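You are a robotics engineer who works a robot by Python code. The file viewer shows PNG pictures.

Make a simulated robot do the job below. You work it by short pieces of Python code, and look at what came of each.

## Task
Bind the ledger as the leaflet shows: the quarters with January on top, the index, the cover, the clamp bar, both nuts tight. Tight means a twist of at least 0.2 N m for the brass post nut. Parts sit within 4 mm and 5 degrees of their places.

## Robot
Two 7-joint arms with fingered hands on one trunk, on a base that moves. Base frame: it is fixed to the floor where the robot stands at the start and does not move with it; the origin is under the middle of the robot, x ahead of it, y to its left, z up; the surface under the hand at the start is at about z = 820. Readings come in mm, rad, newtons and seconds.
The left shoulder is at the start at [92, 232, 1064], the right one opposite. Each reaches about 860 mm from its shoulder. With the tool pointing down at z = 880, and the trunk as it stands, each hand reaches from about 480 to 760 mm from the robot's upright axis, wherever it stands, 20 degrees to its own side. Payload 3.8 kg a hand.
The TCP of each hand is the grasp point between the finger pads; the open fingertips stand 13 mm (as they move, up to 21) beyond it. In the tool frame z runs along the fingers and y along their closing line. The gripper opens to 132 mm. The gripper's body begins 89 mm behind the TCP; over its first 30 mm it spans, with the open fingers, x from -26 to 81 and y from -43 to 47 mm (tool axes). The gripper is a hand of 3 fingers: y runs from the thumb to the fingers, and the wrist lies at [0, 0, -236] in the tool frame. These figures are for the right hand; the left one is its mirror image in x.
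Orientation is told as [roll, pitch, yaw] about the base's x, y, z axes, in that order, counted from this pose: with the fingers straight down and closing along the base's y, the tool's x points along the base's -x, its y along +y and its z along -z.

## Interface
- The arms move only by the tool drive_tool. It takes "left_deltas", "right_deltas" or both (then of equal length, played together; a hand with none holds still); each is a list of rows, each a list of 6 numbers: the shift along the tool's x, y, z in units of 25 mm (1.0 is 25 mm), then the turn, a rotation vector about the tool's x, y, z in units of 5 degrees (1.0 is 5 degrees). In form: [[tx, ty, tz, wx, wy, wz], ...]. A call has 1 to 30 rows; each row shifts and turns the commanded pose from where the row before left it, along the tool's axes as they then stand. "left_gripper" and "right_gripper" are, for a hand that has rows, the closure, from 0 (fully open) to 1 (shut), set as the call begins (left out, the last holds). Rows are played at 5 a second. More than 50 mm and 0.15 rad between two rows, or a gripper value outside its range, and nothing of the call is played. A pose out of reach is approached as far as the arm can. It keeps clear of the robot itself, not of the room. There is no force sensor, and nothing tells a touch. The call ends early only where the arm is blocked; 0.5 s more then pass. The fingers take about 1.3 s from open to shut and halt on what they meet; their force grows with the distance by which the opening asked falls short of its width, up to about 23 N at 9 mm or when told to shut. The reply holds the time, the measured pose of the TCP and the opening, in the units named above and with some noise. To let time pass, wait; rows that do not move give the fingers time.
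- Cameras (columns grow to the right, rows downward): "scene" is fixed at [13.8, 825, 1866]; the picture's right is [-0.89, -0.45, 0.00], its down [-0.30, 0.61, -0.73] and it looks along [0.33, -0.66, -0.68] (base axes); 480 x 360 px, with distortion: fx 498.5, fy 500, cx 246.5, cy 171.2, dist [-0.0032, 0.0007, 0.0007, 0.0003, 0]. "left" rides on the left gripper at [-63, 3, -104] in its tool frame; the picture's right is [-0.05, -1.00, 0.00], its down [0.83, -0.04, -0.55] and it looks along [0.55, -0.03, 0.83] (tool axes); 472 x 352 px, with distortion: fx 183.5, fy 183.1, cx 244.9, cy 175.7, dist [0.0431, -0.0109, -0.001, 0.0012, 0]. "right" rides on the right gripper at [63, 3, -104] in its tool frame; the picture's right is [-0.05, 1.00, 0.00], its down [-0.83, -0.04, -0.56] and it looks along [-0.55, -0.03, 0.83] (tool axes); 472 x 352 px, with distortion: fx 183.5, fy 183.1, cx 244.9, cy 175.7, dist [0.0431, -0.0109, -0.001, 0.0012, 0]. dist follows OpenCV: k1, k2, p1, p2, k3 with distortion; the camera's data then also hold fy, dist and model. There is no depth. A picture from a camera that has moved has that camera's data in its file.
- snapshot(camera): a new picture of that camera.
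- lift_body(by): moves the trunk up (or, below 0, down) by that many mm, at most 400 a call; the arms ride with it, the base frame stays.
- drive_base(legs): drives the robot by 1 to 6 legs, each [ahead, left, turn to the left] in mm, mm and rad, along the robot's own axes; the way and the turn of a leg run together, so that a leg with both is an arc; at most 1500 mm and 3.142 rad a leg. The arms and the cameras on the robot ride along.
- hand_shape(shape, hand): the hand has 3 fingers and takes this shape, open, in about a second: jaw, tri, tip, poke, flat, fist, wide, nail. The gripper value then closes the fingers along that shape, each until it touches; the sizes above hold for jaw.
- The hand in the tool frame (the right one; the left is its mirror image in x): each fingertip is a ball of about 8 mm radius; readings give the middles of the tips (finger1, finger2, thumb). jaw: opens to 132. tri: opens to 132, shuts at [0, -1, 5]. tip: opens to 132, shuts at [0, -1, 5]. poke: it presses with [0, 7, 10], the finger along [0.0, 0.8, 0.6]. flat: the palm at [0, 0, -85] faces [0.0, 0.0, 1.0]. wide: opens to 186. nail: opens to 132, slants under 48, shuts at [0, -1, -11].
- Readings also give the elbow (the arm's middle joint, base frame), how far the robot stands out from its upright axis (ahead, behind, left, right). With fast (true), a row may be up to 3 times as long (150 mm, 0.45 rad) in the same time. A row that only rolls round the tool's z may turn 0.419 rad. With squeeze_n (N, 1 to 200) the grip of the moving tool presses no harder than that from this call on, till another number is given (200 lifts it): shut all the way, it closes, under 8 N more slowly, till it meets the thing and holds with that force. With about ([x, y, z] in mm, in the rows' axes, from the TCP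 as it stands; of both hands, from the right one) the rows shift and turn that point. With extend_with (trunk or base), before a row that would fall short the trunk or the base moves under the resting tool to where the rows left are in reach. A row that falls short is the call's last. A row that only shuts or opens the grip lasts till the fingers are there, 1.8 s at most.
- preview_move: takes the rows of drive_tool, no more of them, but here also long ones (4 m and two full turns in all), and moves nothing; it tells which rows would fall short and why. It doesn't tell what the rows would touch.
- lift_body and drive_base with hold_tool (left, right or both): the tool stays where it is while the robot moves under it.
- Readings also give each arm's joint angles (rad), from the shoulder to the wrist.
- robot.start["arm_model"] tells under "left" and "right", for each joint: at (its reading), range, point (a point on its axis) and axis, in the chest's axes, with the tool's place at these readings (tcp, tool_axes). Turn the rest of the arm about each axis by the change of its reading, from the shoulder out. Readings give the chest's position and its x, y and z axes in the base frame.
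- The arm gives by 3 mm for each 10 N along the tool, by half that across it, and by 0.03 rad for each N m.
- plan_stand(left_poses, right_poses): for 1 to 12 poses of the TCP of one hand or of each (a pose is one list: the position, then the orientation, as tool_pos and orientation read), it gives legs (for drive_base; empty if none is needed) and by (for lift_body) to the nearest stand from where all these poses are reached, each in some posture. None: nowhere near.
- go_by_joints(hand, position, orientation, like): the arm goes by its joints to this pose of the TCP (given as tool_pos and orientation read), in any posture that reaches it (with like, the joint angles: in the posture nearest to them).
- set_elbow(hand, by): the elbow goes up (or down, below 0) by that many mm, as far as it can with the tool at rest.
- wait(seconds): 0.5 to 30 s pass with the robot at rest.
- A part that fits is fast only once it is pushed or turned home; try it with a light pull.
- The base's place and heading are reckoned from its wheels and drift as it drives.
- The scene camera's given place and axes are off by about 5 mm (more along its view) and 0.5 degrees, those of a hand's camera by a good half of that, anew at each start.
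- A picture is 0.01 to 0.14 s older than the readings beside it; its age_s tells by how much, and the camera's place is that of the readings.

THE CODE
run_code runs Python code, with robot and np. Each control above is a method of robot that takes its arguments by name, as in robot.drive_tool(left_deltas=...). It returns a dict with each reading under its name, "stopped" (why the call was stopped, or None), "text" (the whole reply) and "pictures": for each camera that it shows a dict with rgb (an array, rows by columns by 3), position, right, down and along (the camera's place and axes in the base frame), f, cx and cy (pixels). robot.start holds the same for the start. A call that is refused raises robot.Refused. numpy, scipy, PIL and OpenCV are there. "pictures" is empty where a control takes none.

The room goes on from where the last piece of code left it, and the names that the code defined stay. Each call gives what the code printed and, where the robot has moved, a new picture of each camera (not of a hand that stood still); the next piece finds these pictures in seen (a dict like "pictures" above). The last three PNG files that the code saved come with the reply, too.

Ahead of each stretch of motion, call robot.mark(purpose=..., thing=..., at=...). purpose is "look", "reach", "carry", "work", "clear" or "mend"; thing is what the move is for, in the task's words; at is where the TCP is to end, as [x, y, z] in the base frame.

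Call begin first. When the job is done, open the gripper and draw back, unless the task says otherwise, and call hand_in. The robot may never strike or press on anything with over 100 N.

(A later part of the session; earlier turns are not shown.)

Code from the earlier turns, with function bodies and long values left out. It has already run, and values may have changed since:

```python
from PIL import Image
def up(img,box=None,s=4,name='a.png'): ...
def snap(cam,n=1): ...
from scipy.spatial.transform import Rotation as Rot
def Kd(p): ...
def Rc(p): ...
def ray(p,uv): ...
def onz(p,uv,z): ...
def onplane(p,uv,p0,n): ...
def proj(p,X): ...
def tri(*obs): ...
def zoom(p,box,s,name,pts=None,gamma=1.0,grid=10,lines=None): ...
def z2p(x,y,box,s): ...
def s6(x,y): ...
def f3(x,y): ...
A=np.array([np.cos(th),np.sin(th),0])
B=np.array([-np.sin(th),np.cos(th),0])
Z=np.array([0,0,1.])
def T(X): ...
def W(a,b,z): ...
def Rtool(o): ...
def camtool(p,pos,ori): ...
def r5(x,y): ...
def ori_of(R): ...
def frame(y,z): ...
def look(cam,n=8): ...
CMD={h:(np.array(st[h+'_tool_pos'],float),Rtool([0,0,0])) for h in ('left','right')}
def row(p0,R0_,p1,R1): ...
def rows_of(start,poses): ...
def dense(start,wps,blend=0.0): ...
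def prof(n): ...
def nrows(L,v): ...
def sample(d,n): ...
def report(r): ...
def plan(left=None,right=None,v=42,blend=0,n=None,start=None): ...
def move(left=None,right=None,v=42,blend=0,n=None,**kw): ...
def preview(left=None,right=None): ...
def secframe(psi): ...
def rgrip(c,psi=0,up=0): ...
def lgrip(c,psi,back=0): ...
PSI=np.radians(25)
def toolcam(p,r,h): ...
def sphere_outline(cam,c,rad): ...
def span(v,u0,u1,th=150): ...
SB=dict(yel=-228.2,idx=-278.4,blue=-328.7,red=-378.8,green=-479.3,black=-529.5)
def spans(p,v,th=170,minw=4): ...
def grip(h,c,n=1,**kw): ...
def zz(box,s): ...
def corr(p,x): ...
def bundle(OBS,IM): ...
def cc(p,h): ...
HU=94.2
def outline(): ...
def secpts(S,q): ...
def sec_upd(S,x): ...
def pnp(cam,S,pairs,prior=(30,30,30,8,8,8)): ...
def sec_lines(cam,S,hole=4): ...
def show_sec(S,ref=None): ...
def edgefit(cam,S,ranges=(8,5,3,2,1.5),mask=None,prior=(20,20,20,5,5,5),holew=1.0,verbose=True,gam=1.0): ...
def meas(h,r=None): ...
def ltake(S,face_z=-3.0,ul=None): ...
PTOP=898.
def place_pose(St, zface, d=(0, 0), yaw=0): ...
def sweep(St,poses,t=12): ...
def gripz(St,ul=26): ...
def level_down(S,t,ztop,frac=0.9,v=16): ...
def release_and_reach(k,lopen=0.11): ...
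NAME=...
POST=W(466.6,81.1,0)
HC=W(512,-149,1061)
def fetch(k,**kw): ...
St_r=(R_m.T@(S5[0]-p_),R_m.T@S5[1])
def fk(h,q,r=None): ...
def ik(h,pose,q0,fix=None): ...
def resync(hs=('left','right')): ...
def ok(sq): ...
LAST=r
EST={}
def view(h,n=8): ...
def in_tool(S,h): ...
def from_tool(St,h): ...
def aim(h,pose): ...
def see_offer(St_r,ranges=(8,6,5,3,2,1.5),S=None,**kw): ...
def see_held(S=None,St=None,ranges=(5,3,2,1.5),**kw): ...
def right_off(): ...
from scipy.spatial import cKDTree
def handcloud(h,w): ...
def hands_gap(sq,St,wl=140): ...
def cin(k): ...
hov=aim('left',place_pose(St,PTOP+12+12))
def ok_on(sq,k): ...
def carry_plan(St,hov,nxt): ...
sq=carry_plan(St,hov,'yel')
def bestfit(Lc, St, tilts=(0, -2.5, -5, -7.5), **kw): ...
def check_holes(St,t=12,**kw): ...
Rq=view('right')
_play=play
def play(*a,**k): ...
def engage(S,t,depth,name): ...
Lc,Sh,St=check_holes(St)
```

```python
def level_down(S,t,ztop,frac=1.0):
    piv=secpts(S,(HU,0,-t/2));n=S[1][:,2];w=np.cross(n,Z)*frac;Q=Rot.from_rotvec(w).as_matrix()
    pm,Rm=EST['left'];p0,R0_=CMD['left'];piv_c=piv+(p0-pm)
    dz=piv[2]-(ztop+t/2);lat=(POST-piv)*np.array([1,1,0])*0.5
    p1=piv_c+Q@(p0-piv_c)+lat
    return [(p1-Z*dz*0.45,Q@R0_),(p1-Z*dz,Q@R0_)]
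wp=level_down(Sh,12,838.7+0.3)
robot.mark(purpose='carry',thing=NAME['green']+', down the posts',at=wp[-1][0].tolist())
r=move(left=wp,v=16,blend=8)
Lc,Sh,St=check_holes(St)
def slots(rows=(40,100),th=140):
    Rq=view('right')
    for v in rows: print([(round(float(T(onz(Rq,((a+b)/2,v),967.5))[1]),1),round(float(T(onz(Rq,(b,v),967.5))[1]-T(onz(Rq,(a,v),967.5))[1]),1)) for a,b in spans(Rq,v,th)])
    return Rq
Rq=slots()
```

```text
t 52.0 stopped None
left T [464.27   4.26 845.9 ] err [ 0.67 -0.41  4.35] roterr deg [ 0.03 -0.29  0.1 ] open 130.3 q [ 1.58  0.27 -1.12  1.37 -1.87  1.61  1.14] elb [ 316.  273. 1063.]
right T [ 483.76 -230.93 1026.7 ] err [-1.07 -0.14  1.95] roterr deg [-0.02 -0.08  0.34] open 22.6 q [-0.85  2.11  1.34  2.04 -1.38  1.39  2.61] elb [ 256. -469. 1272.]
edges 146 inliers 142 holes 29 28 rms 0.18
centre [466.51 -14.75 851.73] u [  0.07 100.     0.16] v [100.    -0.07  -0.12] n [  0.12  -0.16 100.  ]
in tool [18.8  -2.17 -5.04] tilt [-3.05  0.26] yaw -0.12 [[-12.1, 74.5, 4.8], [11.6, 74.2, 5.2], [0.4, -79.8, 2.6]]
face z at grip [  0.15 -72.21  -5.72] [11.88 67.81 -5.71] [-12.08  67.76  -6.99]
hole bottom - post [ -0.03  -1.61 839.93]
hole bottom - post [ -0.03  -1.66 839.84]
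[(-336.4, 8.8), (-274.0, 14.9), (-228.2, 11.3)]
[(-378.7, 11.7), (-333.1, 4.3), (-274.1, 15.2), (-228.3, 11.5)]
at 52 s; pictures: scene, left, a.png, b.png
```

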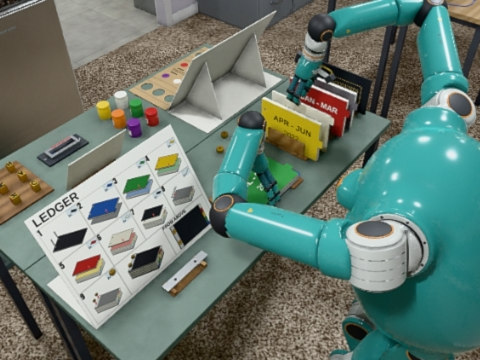

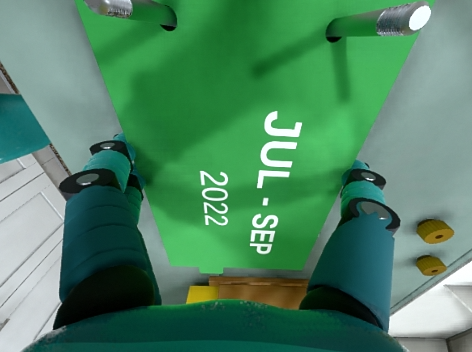

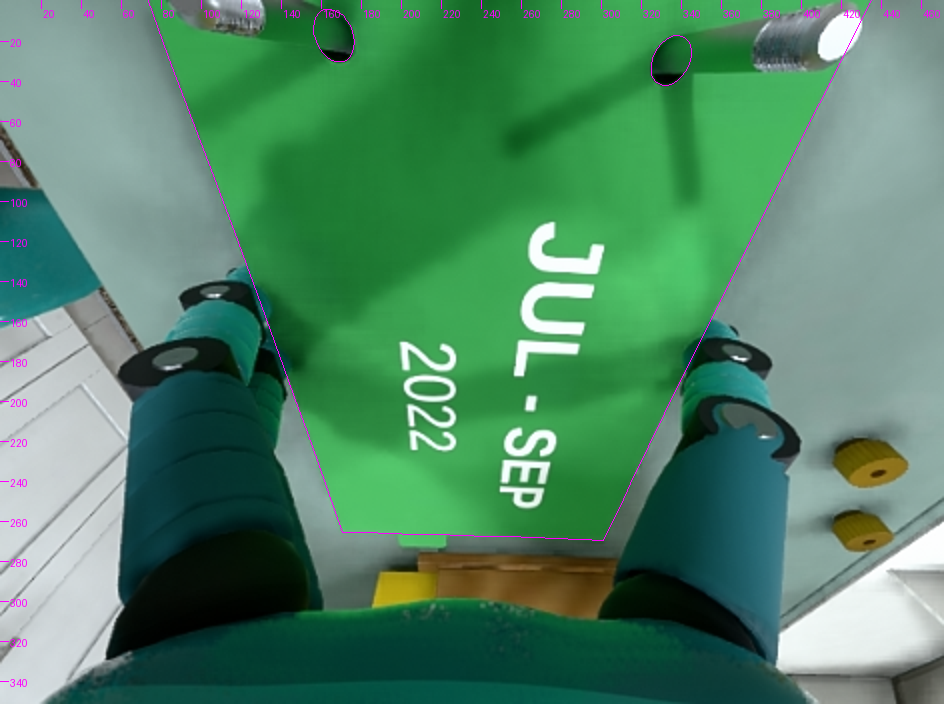

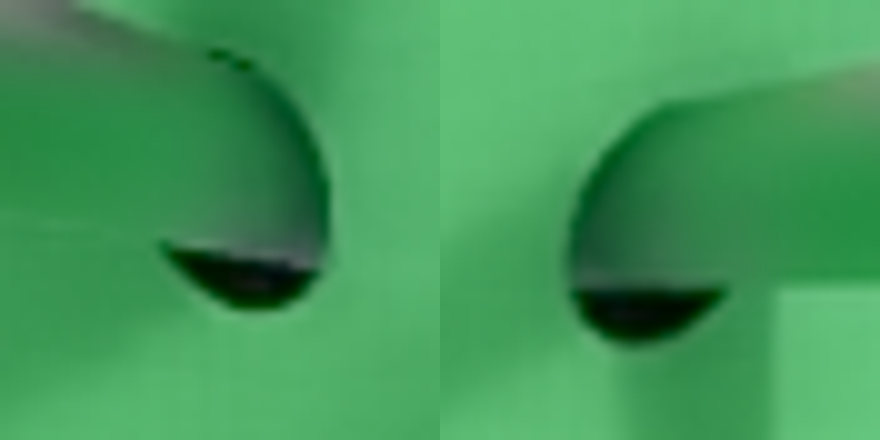

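```python
def release_and_reach(k,lopen=0.11,rise=70):
    pl,Rl=CMD['left'];up_=(pl+Z*rise,Rl)
    robot.mark(purpose='clear',thing='the placed section',at=up_[0].tolist())
    grip('left',lopen,quiet=True)
    if k is None: return move(left=[up_],v=25)
    view('right',1);g=aim('right',rgrip(cin(k)))
    robot.mark(purpose='reach',thing=NAME[k],at=g[0].tolist())
    return move(left=[up_],right=[(g[0]+Z*22,g[1]),g],v=25,blend=6)
def after_release(S):
    L_=view('left');R_=view('right');Sb=edgefit(L_,S,(4,3,2,1.5));show_sec(Sb)
    zoom(L_,(100,0,400,280),3,'a.png',lines=sec_lines(L_,Sb));zoom(R_,(120,60,370,260),4,'b.png',gamma=0.7);return Sb
r=release_and_reach('yel');Sb=after_release(Sh)
```

```text
t 55.1 stopped None
left T [465.51   3.31 913.6 ] err [ 1.91 -1.35  2.05] roterr deg [-0.09 -0.4  -0.01] open 168.0 q [ 1.69  0.3  -1.04  1.41 -1.78  1.72  1.18] elb [ 323.  276. 1101.]
right T [ 489.55 -228.88  961.1 ] err [-1.15 -0.88  3.94] roterr deg [0.04 0.01 0.22] open 22.6 q [-0.81  2.16  1.1   2.07 -1.46  1.18  2.67] elb [ 269. -462. 1270.]
edges 172 inliers 169 holes 28 27 rms 0.19
centre [466.61 -14.16 850.56] u [  0.08 100.    -0.01] v [100.    -0.08   0.05] n [ -0.05   0.01 100.  ]
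at 55 s; pictures: scene, right, left, a.png, b.png
```

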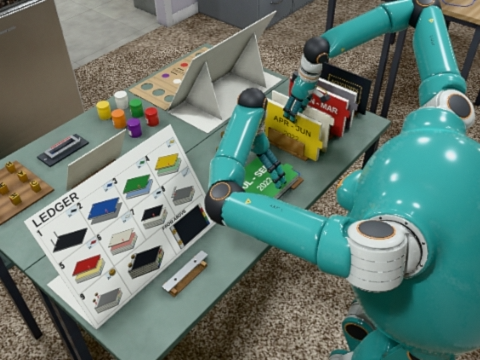

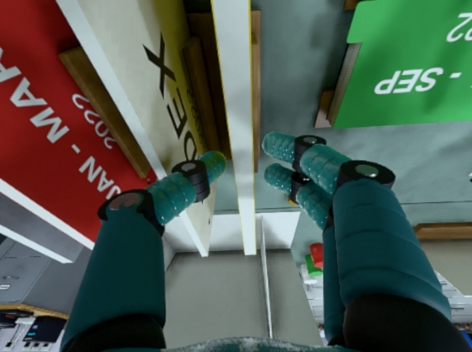

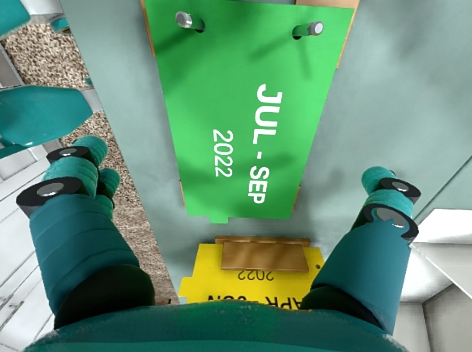

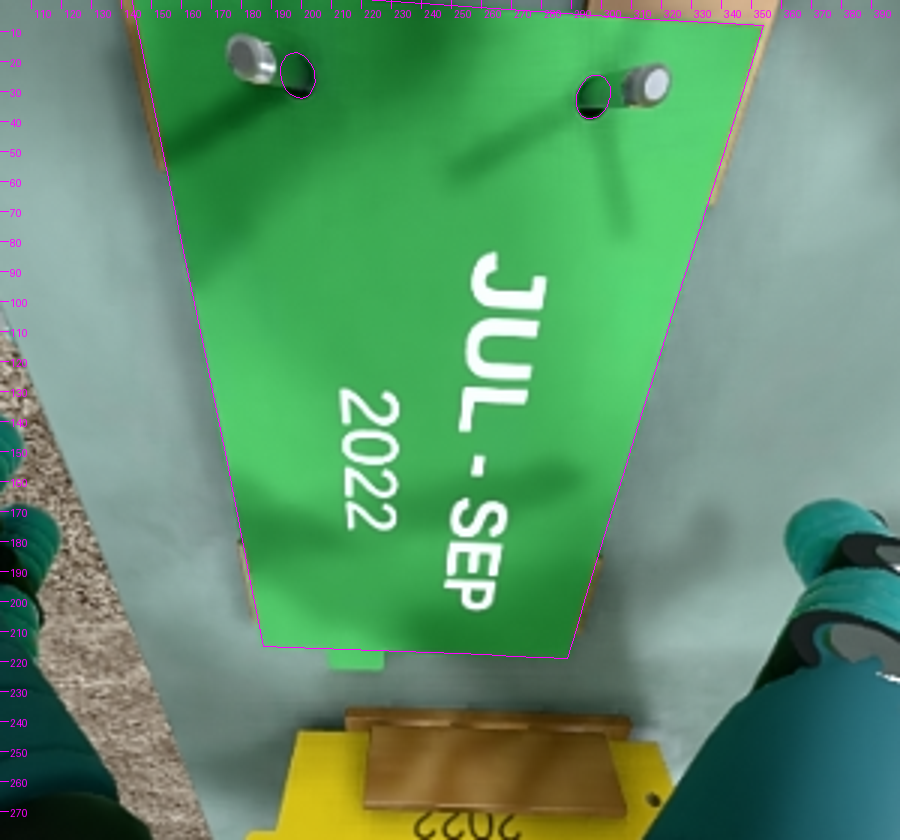

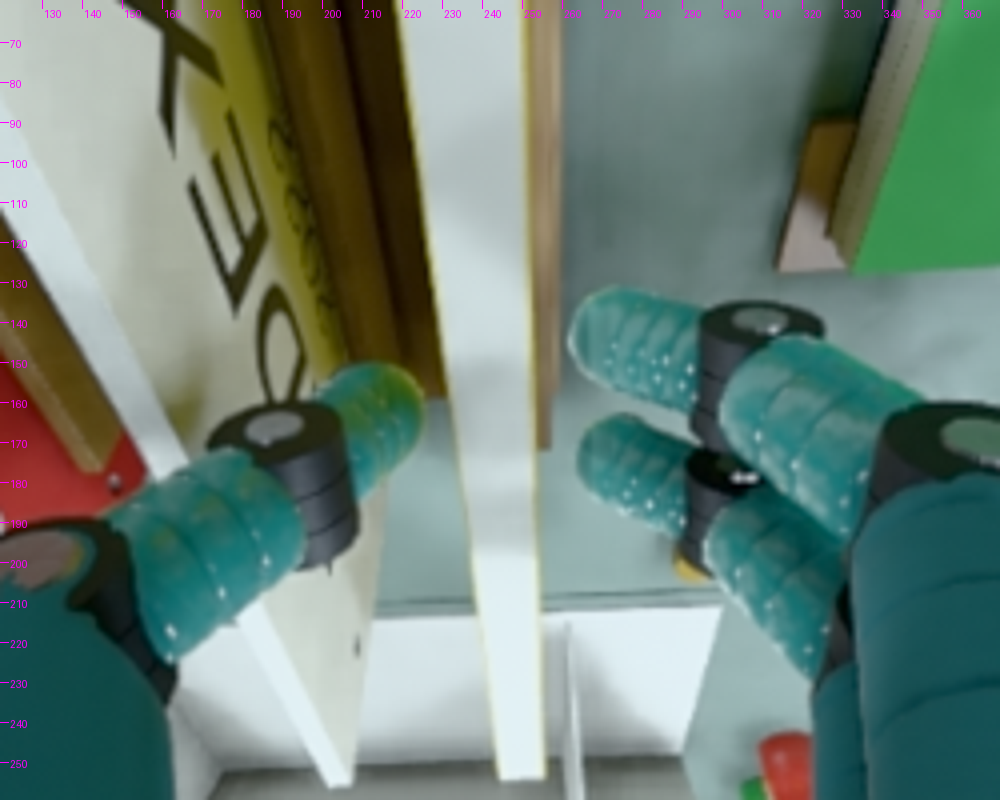

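```python
def fetch(k,**kw):
    pl,Rl=CMD['left'];pr,Rr=CMD['right'];wait=aim('left',lgrip(HC,PSI,80));w=Rot.from_matrix(Rl.T@wait[1]).as_rotvec()
    off=aim('right',rgrip(HC,PSI))
    lw=[(pl+0.3*(wait[0]-pl)+Z*25,Rl@Rot.from_rotvec(0.2*w).as_matrix()),wait]
    sq=plan(left=lw,right=[(pr+Z*180,Rr),off],v=36,blend=22)
    assert ok(sq)
    grip('right',1.0,quiet=True,**kw);print('opening',LAST['right_opening'],LAST['right_fingertips'])
    robot.mark(purpose='carry',thing=NAME[k]+', to the left hand',at=off[0].tolist())
    return play(sq)
r=fetch('yel')
Lc,So=see_offer(St_r)
```

```text
opening 7.1 [[12.0, 11.5, 5.0], [-12.4, 11.1, 6.1], [0.1, -12.0, 3.8]]
t 60.7 stopped None
left T [ 494.98  -66.68 1062.3 ] err [-0.07  0.71  3.46] roterr deg [ 0.02 -0.65  0.4 ] open 168.1 q [ 1.33  0.67 -1.04  1.89 -2.27  0.15  0.35] elb [ 253.  407. 1029.]
right T [ 495.69 -159.36 1122.2 ] err [-1.7  -2.87  2.67] roterr deg [ 0.19 -0.01  0.13] open 7.2 q [-0.64  2.3   1.36  1.81 -1.14  1.49  2.18] elb [ 282. -424. 1310.]
edges 195 inliers 191 holes 40 40 rms 0.23
centre [ 508.15 -147.55 1059.51] u [90.66 42.13 -2.41] v [ 1.55  2.38 99.96] n [-42.17  90.66  -1.5 ]
in right tool [-2.42  4.99 64.57] [ 0.1   0.94 57.29]
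at 61 s; pictures: scene, right, left, a.png, b.png
```

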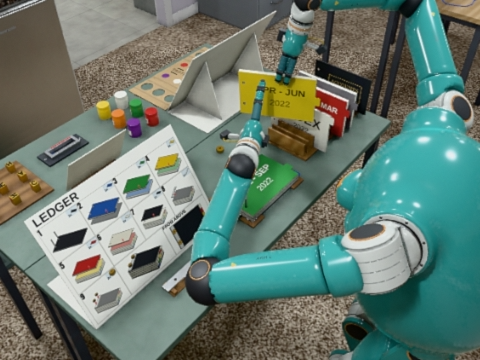

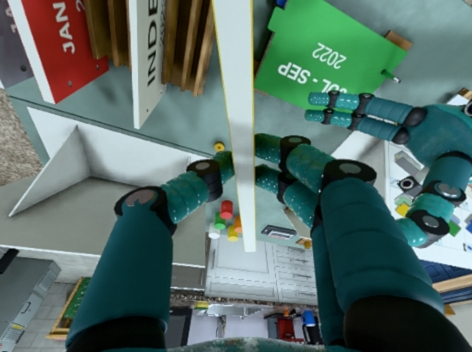

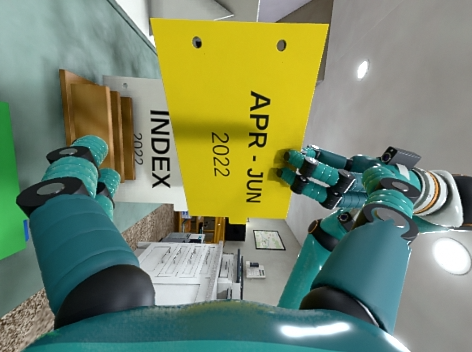

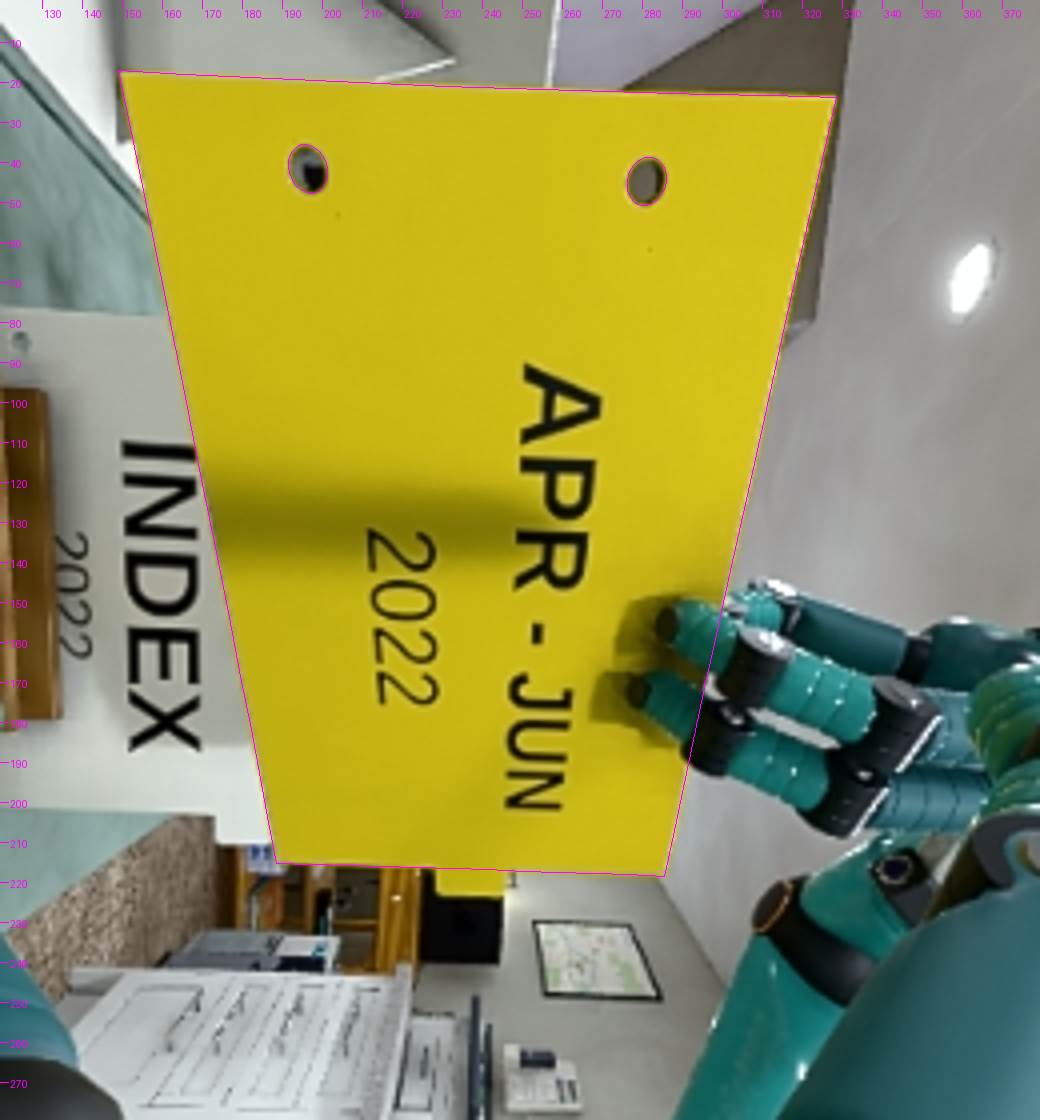

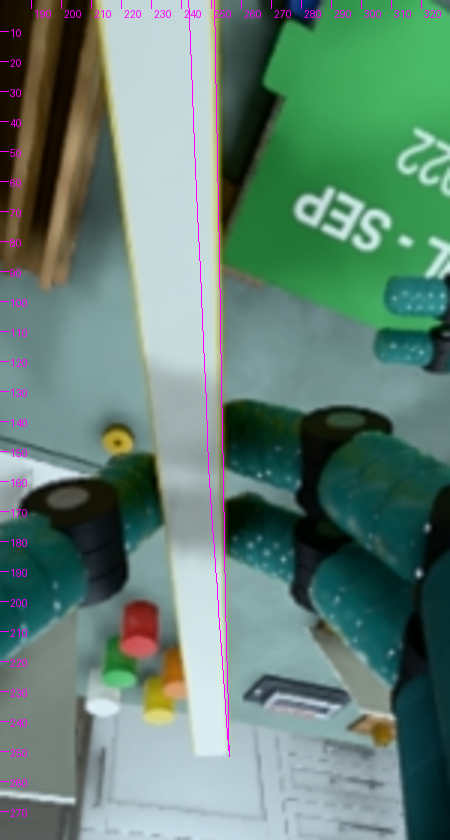

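```python
def take(k,So,depth=-8.0,ul=21,**kw):
    tgt=ltake(So,depth,ul)
    robot.mark(purpose='reach',thing=NAME[k]+', from the right hand',at=tgt[0].tolist())
    move(left=[aim('left',tgt)],v=30,quiet=True)
    Lc,S_,St=see_held(S=So,**kw)
    assert -12<St[0][2]<-5 and abs(St[0][1])<5 and 16<St[0][0]<26,'pose off'
    grip('left',1.0,quiet=True)
    Lc,S_,St=see_held(St=St,**kw)
    assert 125<LAST['left_opening']<145 and St[0][2]<-3,'grip off'
    right_off()
    return see_held(St=St,**kw)
Lc,S_,St=take('yel',So)
```

```text
edges 157 inliers 154 holes 40 40 rms 0.21
centre [ 507.51 -147.63 1059.31] u [90.69 42.04 -2.63] v [ 1.71  2.56 99.95] n [-42.09  90.7   -1.61]
in tool [21.67  0.14 -7.8 ] tilt [-0.1 -0.5] yaw 0.1 tips [[-12.7, 90.8, -6.0], [11.7, 91.5, -6.3], [-0.1, -91.9, -7.6]] 168.1
face z at grip [ -0.12 -69.82  -8.46] [12.12 70.16 -7.2 ] [-11.88  70.2   -7.25]
edges 154 inliers 148 holes 40 40 rms 0.23
centre [ 507.01 -147.81 1060.12] u [91.27 40.81 -2.08] v [ 0.99  2.89 99.95] n [-40.85  91.25  -2.23]
in tool [21.6   0.52 -7.32] tilt [ 0.7  -0.82] yaw -0.12 tips [[-12.8, 76.7, 2.2], [12.2, 76.2, 3.6], [-0.1, -77.2, 2.6]] 139.3
face z at grip [  0.13 -69.51  -8.06] [11.87 70.5  -6.21] [-12.13  70.45  -5.91]
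t 66.0 stopped None
left T [ 530.81 -146.08 1058.4 ] err [0.32 0.84 3.04] roterr deg [ 0.44 -0.47  0.12] open 134.3 q [ 1.44  0.42 -1.08  1.61 -2.24  0.13  0.3 ] elb [ 291.  331. 1027.]
right T [ 489.91 -160.99 1160.2 ] err [-0.29 -1.23  3.5 ] roterr deg [ 0.24 -0.24  0.06] open 23.3 q [-0.56  2.31  1.37  1.75 -1.09  1.58  2.16] elb [ 274. -417. 1320.]
edges 163 inliers 157 holes 40 40 rms 0.22
centre [ 507.74 -148.53 1057.7 ] u [91.69 39.85 -1.93] v [ 0.95  2.64 99.96] n [-39.89  91.68  -2.04]
in tool [21.62  0.65 -7.37] tilt [ 1.23 -0.75] yaw -0.15 tips [[-12.2, 77.7, 2.2], [12.2, 76.2, 3.6], [-0.1, -77.2, 2.6]] 134.3
face z at grip [  0.17 -69.4   -7.82] [11.84 70.62 -6.24] [-12.16  70.56  -5.72]
at 66 s; pictures: scene, right, left, a.png
```

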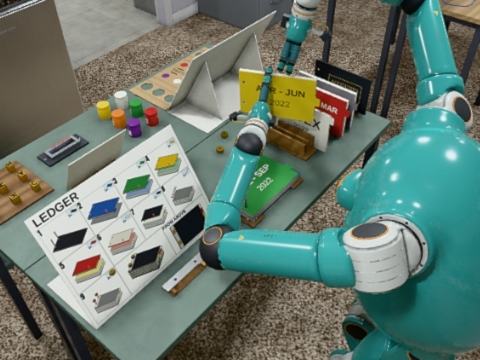

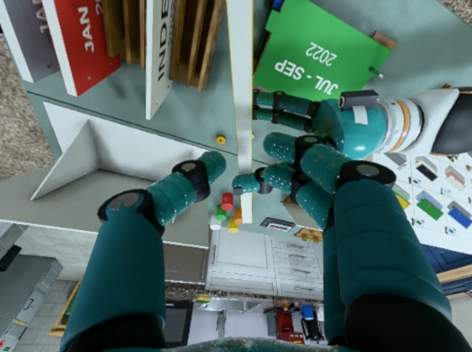

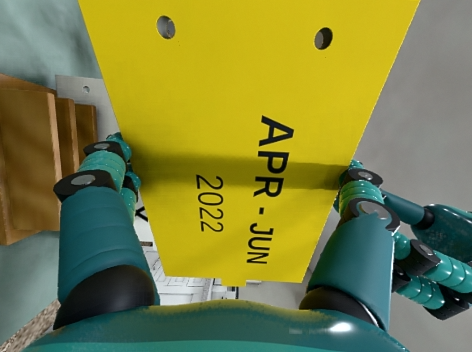

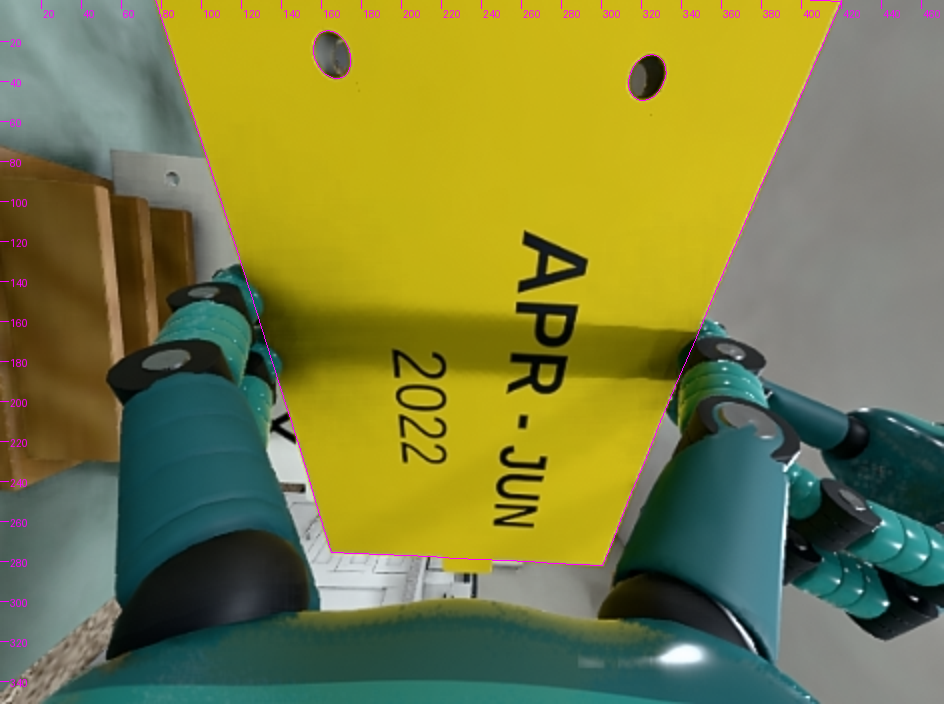

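```python
def to_posts(k,St,nxt,t=12,gap=12,**kw):
    view('left',1);view('right',1)
    hov=aim('left',place_pose(St,PTOP+t+gap,d=(-0.8,-0.8)))
    sq=carry_plan(St,hov,nxt);print(sweep(St,sq['left'],t))
    if nxt: g=hands_gap(sq,St);print(g);assert g.min()>8 and ok_on(sq,nxt)
    else: assert ok(sq)
    robot.mark(purpose='carry',thing=NAME[k]+', onto the posts',at=hov[0].tolist())
    play(sq);return check_holes(St,t,**kw)
Lc,Sh,St=to_posts('yel',St,'red')
Rq=slots();zoom(Rq,(120,30,370,260),3,'c.png',gamma=0.7)
```

```text
(np.float64(26.1), np.float64(8.2))
[ 11.  16.  19.  24.  30.  36.  40.  48.  58.  71.  86. 103. 121. 141. 161. 181. 201. 207. 209.]
t 70.8 stopped None
left T [466.57   6.73 916.5 ] err [ 0.25 -0.39  3.98] roterr deg [ 0.26 -0.38 -0.03] open 134.0 q [ 1.73  0.27 -1.08  1.34 -1.76  1.75  1.16] elb [ 324.  264. 1111.]
right T [ 489.61 -378.75  989.  ] err [-0.5  -1.8   2.91] roterr deg [-0.24 -0.07  0.36] open 23.3 q [-0.73  1.79  1.06  1.94 -1.45  1.35  2.2 ] elb [ 184. -526. 1226.]
edges 161 inliers 159 holes 40 40 rms 0.15
centre [466.11 -15.19 920.86] u [ 0.22 99.76  6.96] v [100.    -0.24   0.24] n [-0.25 -6.96 99.76]
in tool [21.61 -0.14 -4.61] tilt [-2.84 -0.89] yaw -0.04 [[-11.8, 75.9, 4.5], [12.3, 75.9, 3.6], [-0.1, -77.0, 1.9]]
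face z at grip [  0.13 -70.15  -6.77] [11.91 69.84 -3.99] [-12.06  69.83  -5.18]
hole bottom - post [ -0.25  -1.4  915.36]
hole bottom - post [ -0.25  -1.57 915.52]
[(-428.0, 12.0), (-377.9, 11.1), (-277.6, 7.2)]
[(-428.0, 12.1), (-378.1, 11.1), (-277.3, 6.5)]
at 71 s; pictures: scene, right, left, a.png, b.png, c.png
```

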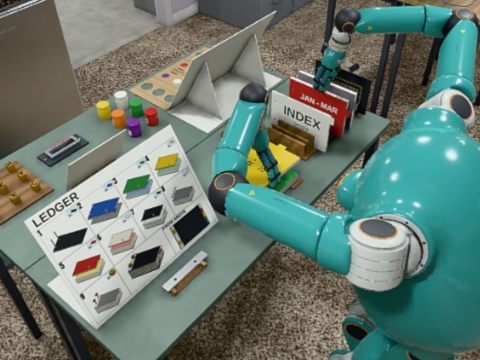

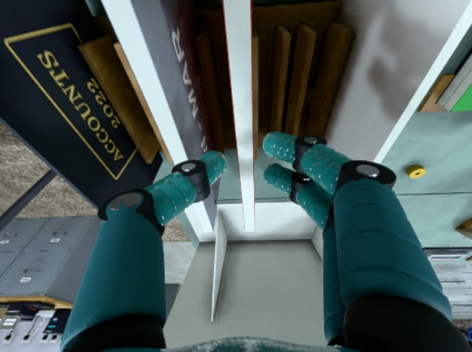

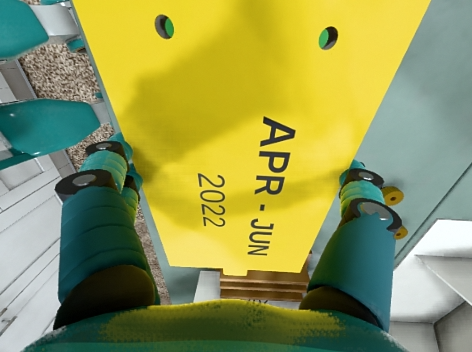

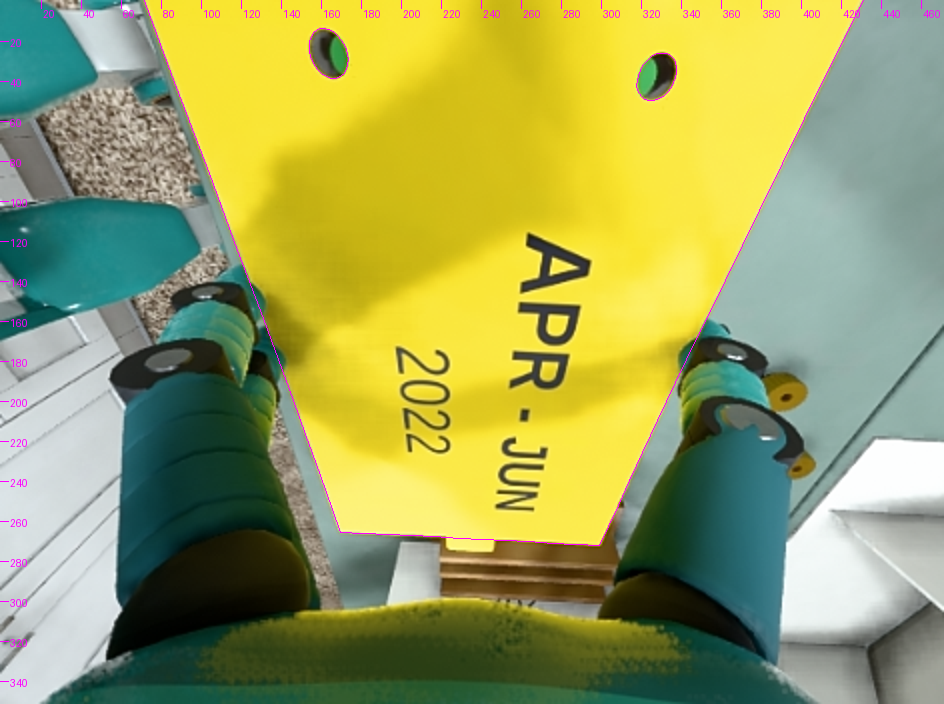

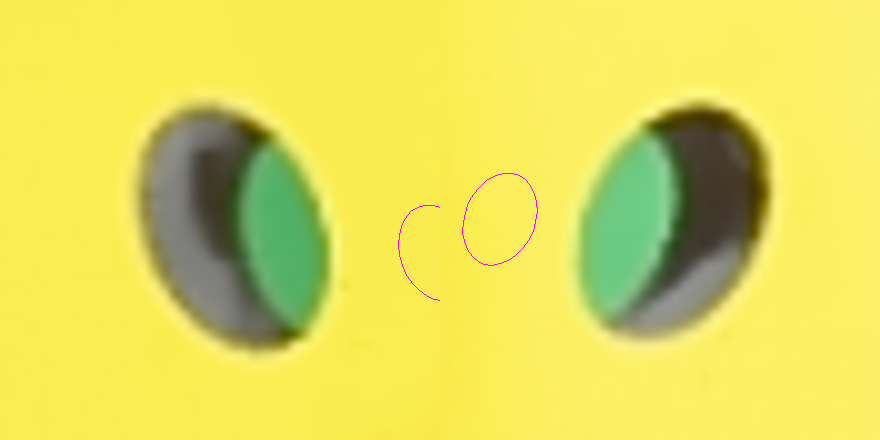

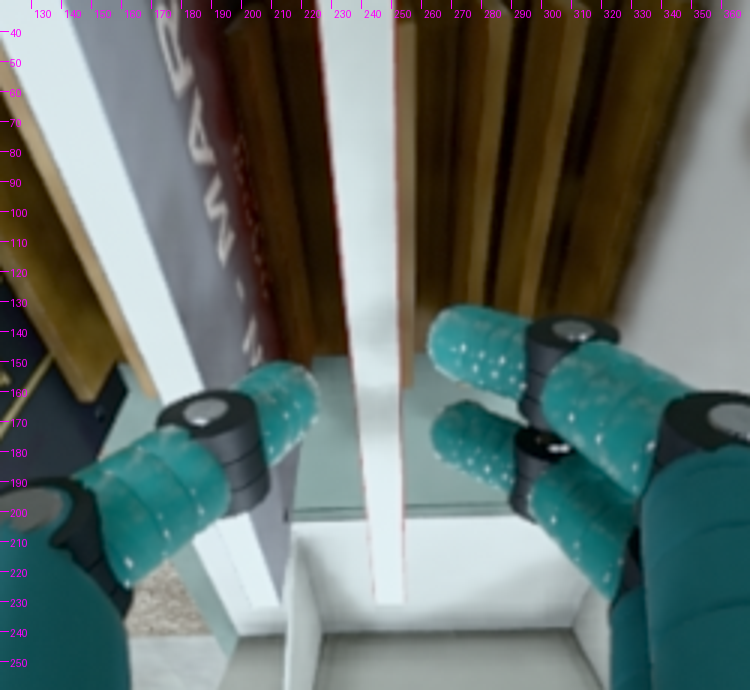

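```python
r=engage(Sh,12,15,NAME['yel'])
Lc,Sh,St=check_holes(St)
```

```text
lat [ 0.25  1.61 -0.  ] gap 17.4 yaw -0.14
t 72.3 stopped None
left T [467.47   8.17 882.9 ] err [ 0.72 -0.56  2.82] roterr deg [ 0.38 -0.43  0.06] open 133.9 q [ 1.69  0.26 -1.12  1.33 -1.8   1.7   1.15] elb [ 323.  264. 1096.]
right T [ 489.46 -378.99  988.9 ] err [-0.65 -2.04  2.81] roterr deg [-0.24 -0.07  0.36] open 23.3 q [-0.73  1.79  1.06  1.94 -1.45  1.35  2.2 ] elb [ 181. -526. 1227.]
edges 165 inliers 159 holes 40 39 rms 0.15
centre [467.39 -13.11 884.66] u [-0.3  98.69 16.12] v [100.     0.19   0.72] n [ -0.68 -16.12  98.69]
in tool [21.51 -0.16 -2.25] tilt [-8.   -1.19] yaw 0.12 [[-11.8, 75.9, 4.5], [12.3, 75.9, 3.6], [-0.1, -77.0, 1.9]]
face z at grip [  0.27 -70.09  -6.71] [12.04 69.85 -2.12] [-11.73  69.9   -5.47]
hole bottom - post [  0.59   0.63 887.75]
hole bottom - post [  0.59   0.76 888.25]
at 72 s; pictures: scene, left, a.png, b.png
```

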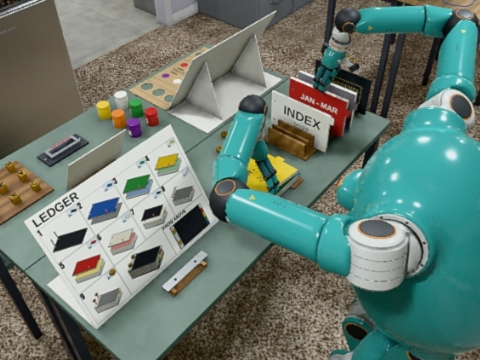

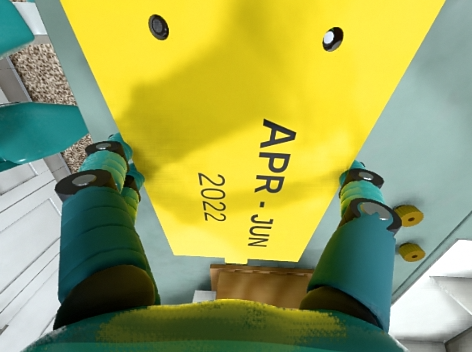

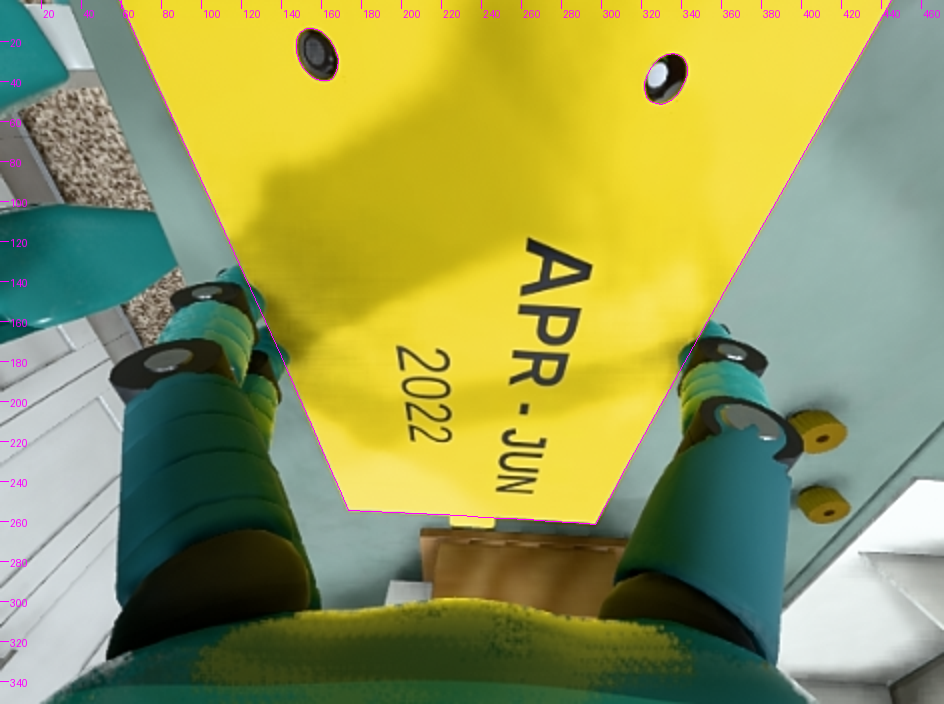

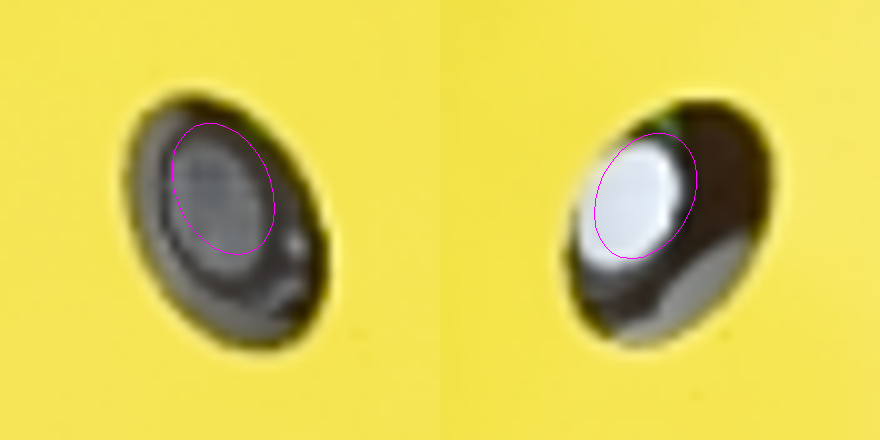

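```python
def level_down2(S,t,ztop,lat):
    piv=secpts(S,(HU,0,-t/2));n=S[1][:,2];w=np.cross(n,Z);w=w/np.linalg.norm(w)*np.arcsin(np.linalg.norm(w))
    pm,Rm=EST['left'];p0,R0_=CMD['left'];piv_c=piv+(p0-pm);dz=piv[2]-(ztop+t/2);out=[]
    for f,g in((0.35,0.02),(0.7,0.1),(1,0.35),(1,1)):
        Q=Rot.from_rotvec(w*f).as_matrix();out.append((piv_c+Q@(p0-piv_c)+lat*min(1,f*2)-Z*dz*g,Q@R0_))
    return out
wp=level_down2(Sh,12,850.6+0.3,W(-0.9,0,0))
robot.mark(purpose='carry',thing=NAME['yel']+', down the posts',at=wp[-1][0].tolist())
r=move(left=wp,v=14,blend=5)
Lc,Sh,St=check_holes(St)
```

```text
t 74.4 stopped None
left T [467.11   9.32 859.  ] err [1.29 1.42 4.12] roterr deg [-0.09 -0.04  0.28] open 134.8 q [ 1.57  0.33 -1.08  1.39 -1.8   1.58  1.1 ] elb [ 309.  293. 1063.]
right T [ 489.3  -378.72  989.1 ] err [-0.82 -1.77  3.01] roterr deg [-0.24 -0.07  0.36] open 23.3 q [-0.73  1.79  1.06  1.94 -1.45  1.35  2.2 ] elb [ 181. -526. 1227.]
edges 153 inliers 150 holes 29 29 rms 0.14
centre [467.26 -12.1  862.72] u [ -0.25 100.    -0.1 ] v [100.     0.25   0.  ] n [ -0.    0.1 100. ]
in tool [21.25  0.11 -0.74] tilt [-8.42 -1.59] yaw 0.03 [[-12.3, 75.6, 3.1], [12.3, 75.9, 3.6], [0.3, -77.2, 2.9]]
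face z at grip [  0.48 -69.85  -5.81] [11.85 70.09 -0.16] [-11.89  70.1   -3.68]
hole bottom - post [  0.42   0.9  850.62]
hole bottom - post [  0.42   1.07 850.62]
at 74 s; pictures: scene, left, a.png, b.png
```

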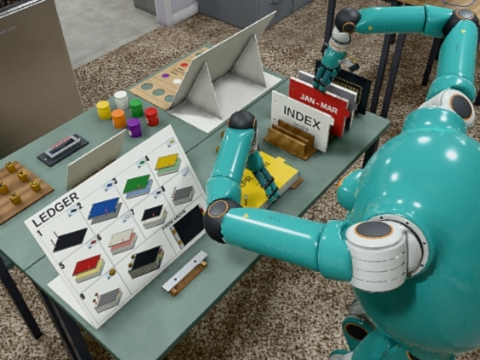

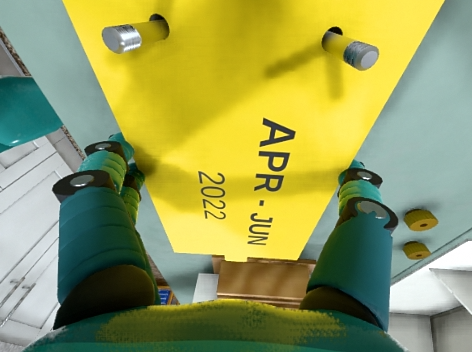

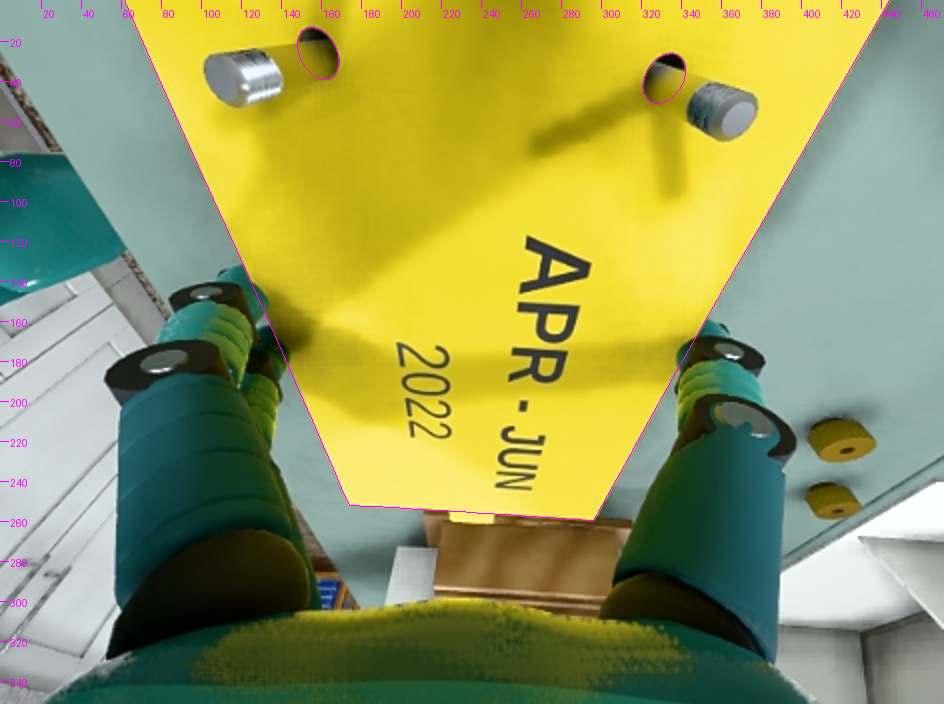

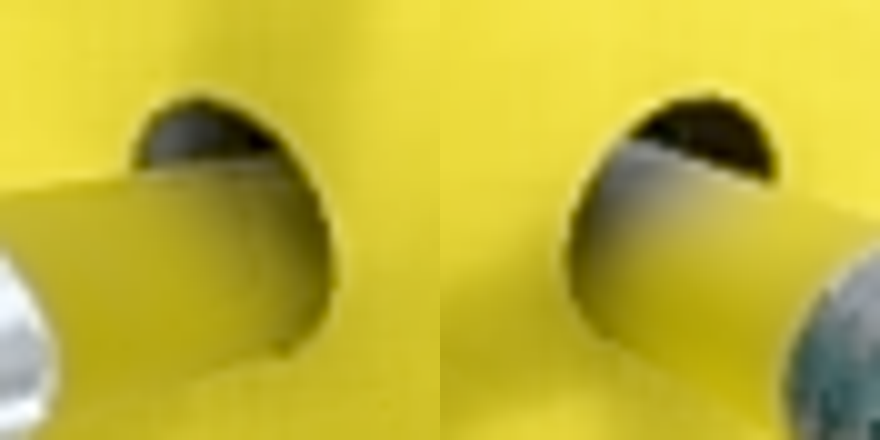

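```python
POST=W(466.4,81.1,0)
SB.update(red=-378.2,idx=-277.8,black=-528.6)
r=release_and_reach('red',rise=62);Sb=after_release(Sh)
```

```text
t 77.4 stopped None
left T [465.77   6.65 920.3 ] err [-0.05 -1.24  3.42] roterr deg [ 0.14 -0.55  0.13] open 166.3 q [ 1.66  0.35 -1.02  1.43 -1.73  1.66  1.15] elb [ 322.  292. 1099.]
right T [ 487.98 -377.9   960.3 ] err [-2.32 -1.21  3.32] roterr deg [ 0.07 -0.12  0.  ] open 23.3 q [-0.76  1.8   0.99  1.96 -1.48  1.25  2.22] elb [ 180. -527. 1228.]
edges 166 inliers 160 holes 37 32 rms 0.13
centre [467.41 -13.27 863.87] u [ -0.18 100.    -0.03] v [100.     0.18   0.  ] n [ -0.     0.03 100.  ]
at 77 s; pictures: scene, right, left, a.png, b.png
```

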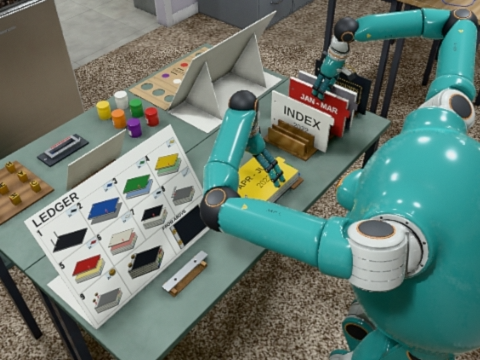

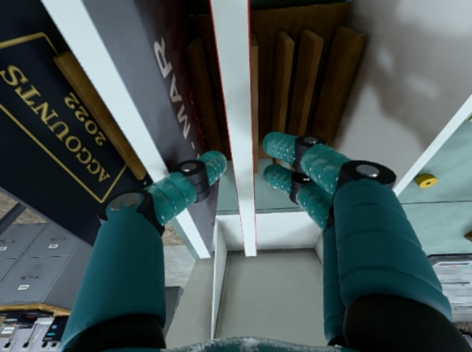

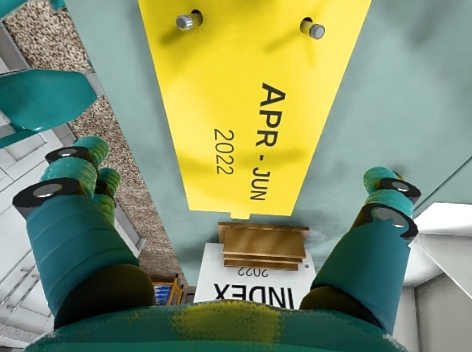

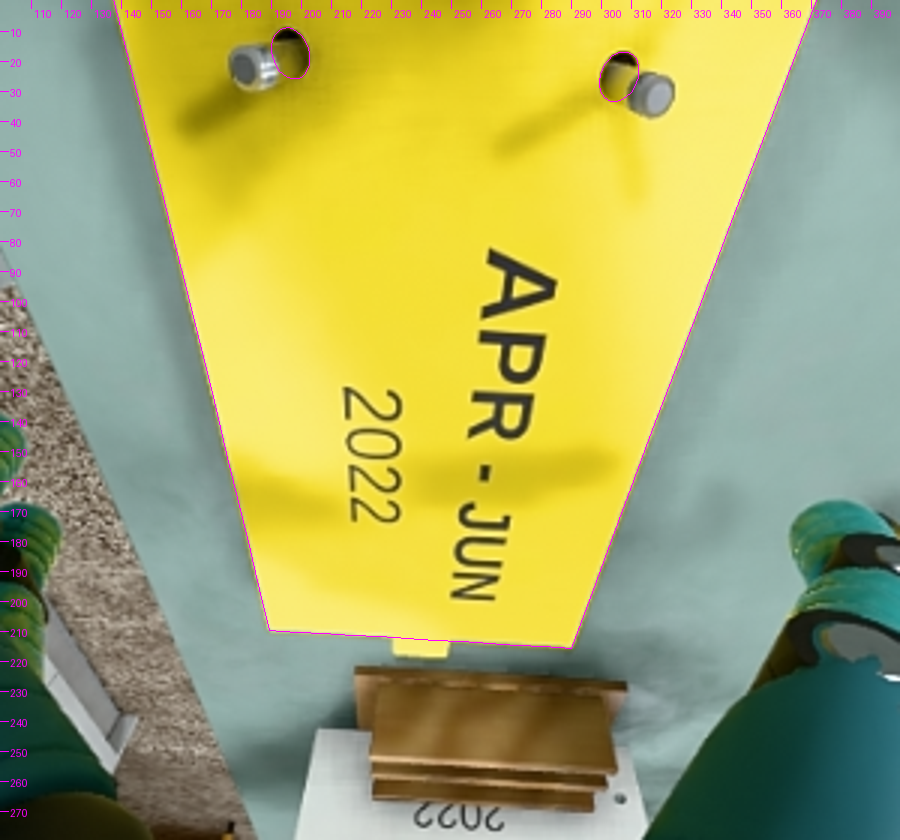

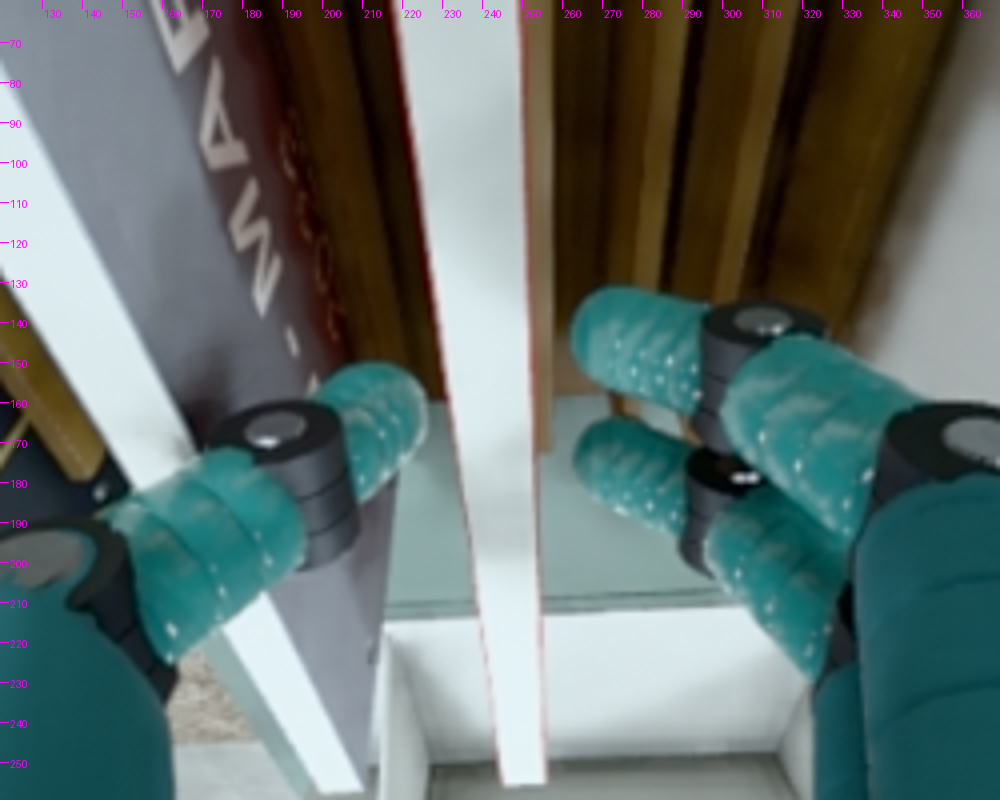

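```python
r=fetch('red')
Lc,So=see_offer(St_r)
S_=look('scene');zoom(S_,(220,30,400,210),5,'c.png')
```

```text
opening 7.3 [[11.6, 11.6, 4.9], [-11.8, 11.5, 4.4], [-0.8, -12.0, 3.7]]
t 83.2 stopped None
left T [ 497.61  -66.08 1060.9 ] err [0.93 0.68 3.  ] roterr deg [ 0.02 -0.5   0.25] open 166.3 q [ 1.34  0.67 -1.05  1.88 -2.19  0.14  0.27] elb [ 258.  410. 1033.]
right T [ 496.37 -159.2  1123.3 ] err [-0.88 -3.63  3.4 ] roterr deg [ 0.05 -0.16  0.42] open 7.2 q [-0.61  2.3   1.33  1.81 -1.13  1.49  2.17] elb [ 282. -420. 1311.]
edges 192 inliers 180 holes 37 31 rms 0.2
centre [ 509.58 -146.23 1059.66] u [90.43 42.59 -2.89] v [ 1.56  3.49 99.93] n [-42.66  90.41  -2.49]
in right tool [-3.59  5.93 65.41] [-0.11  1.29 57.29]
at 83 s; pictures: scene, right, left, a.png, b.png, c.png
```

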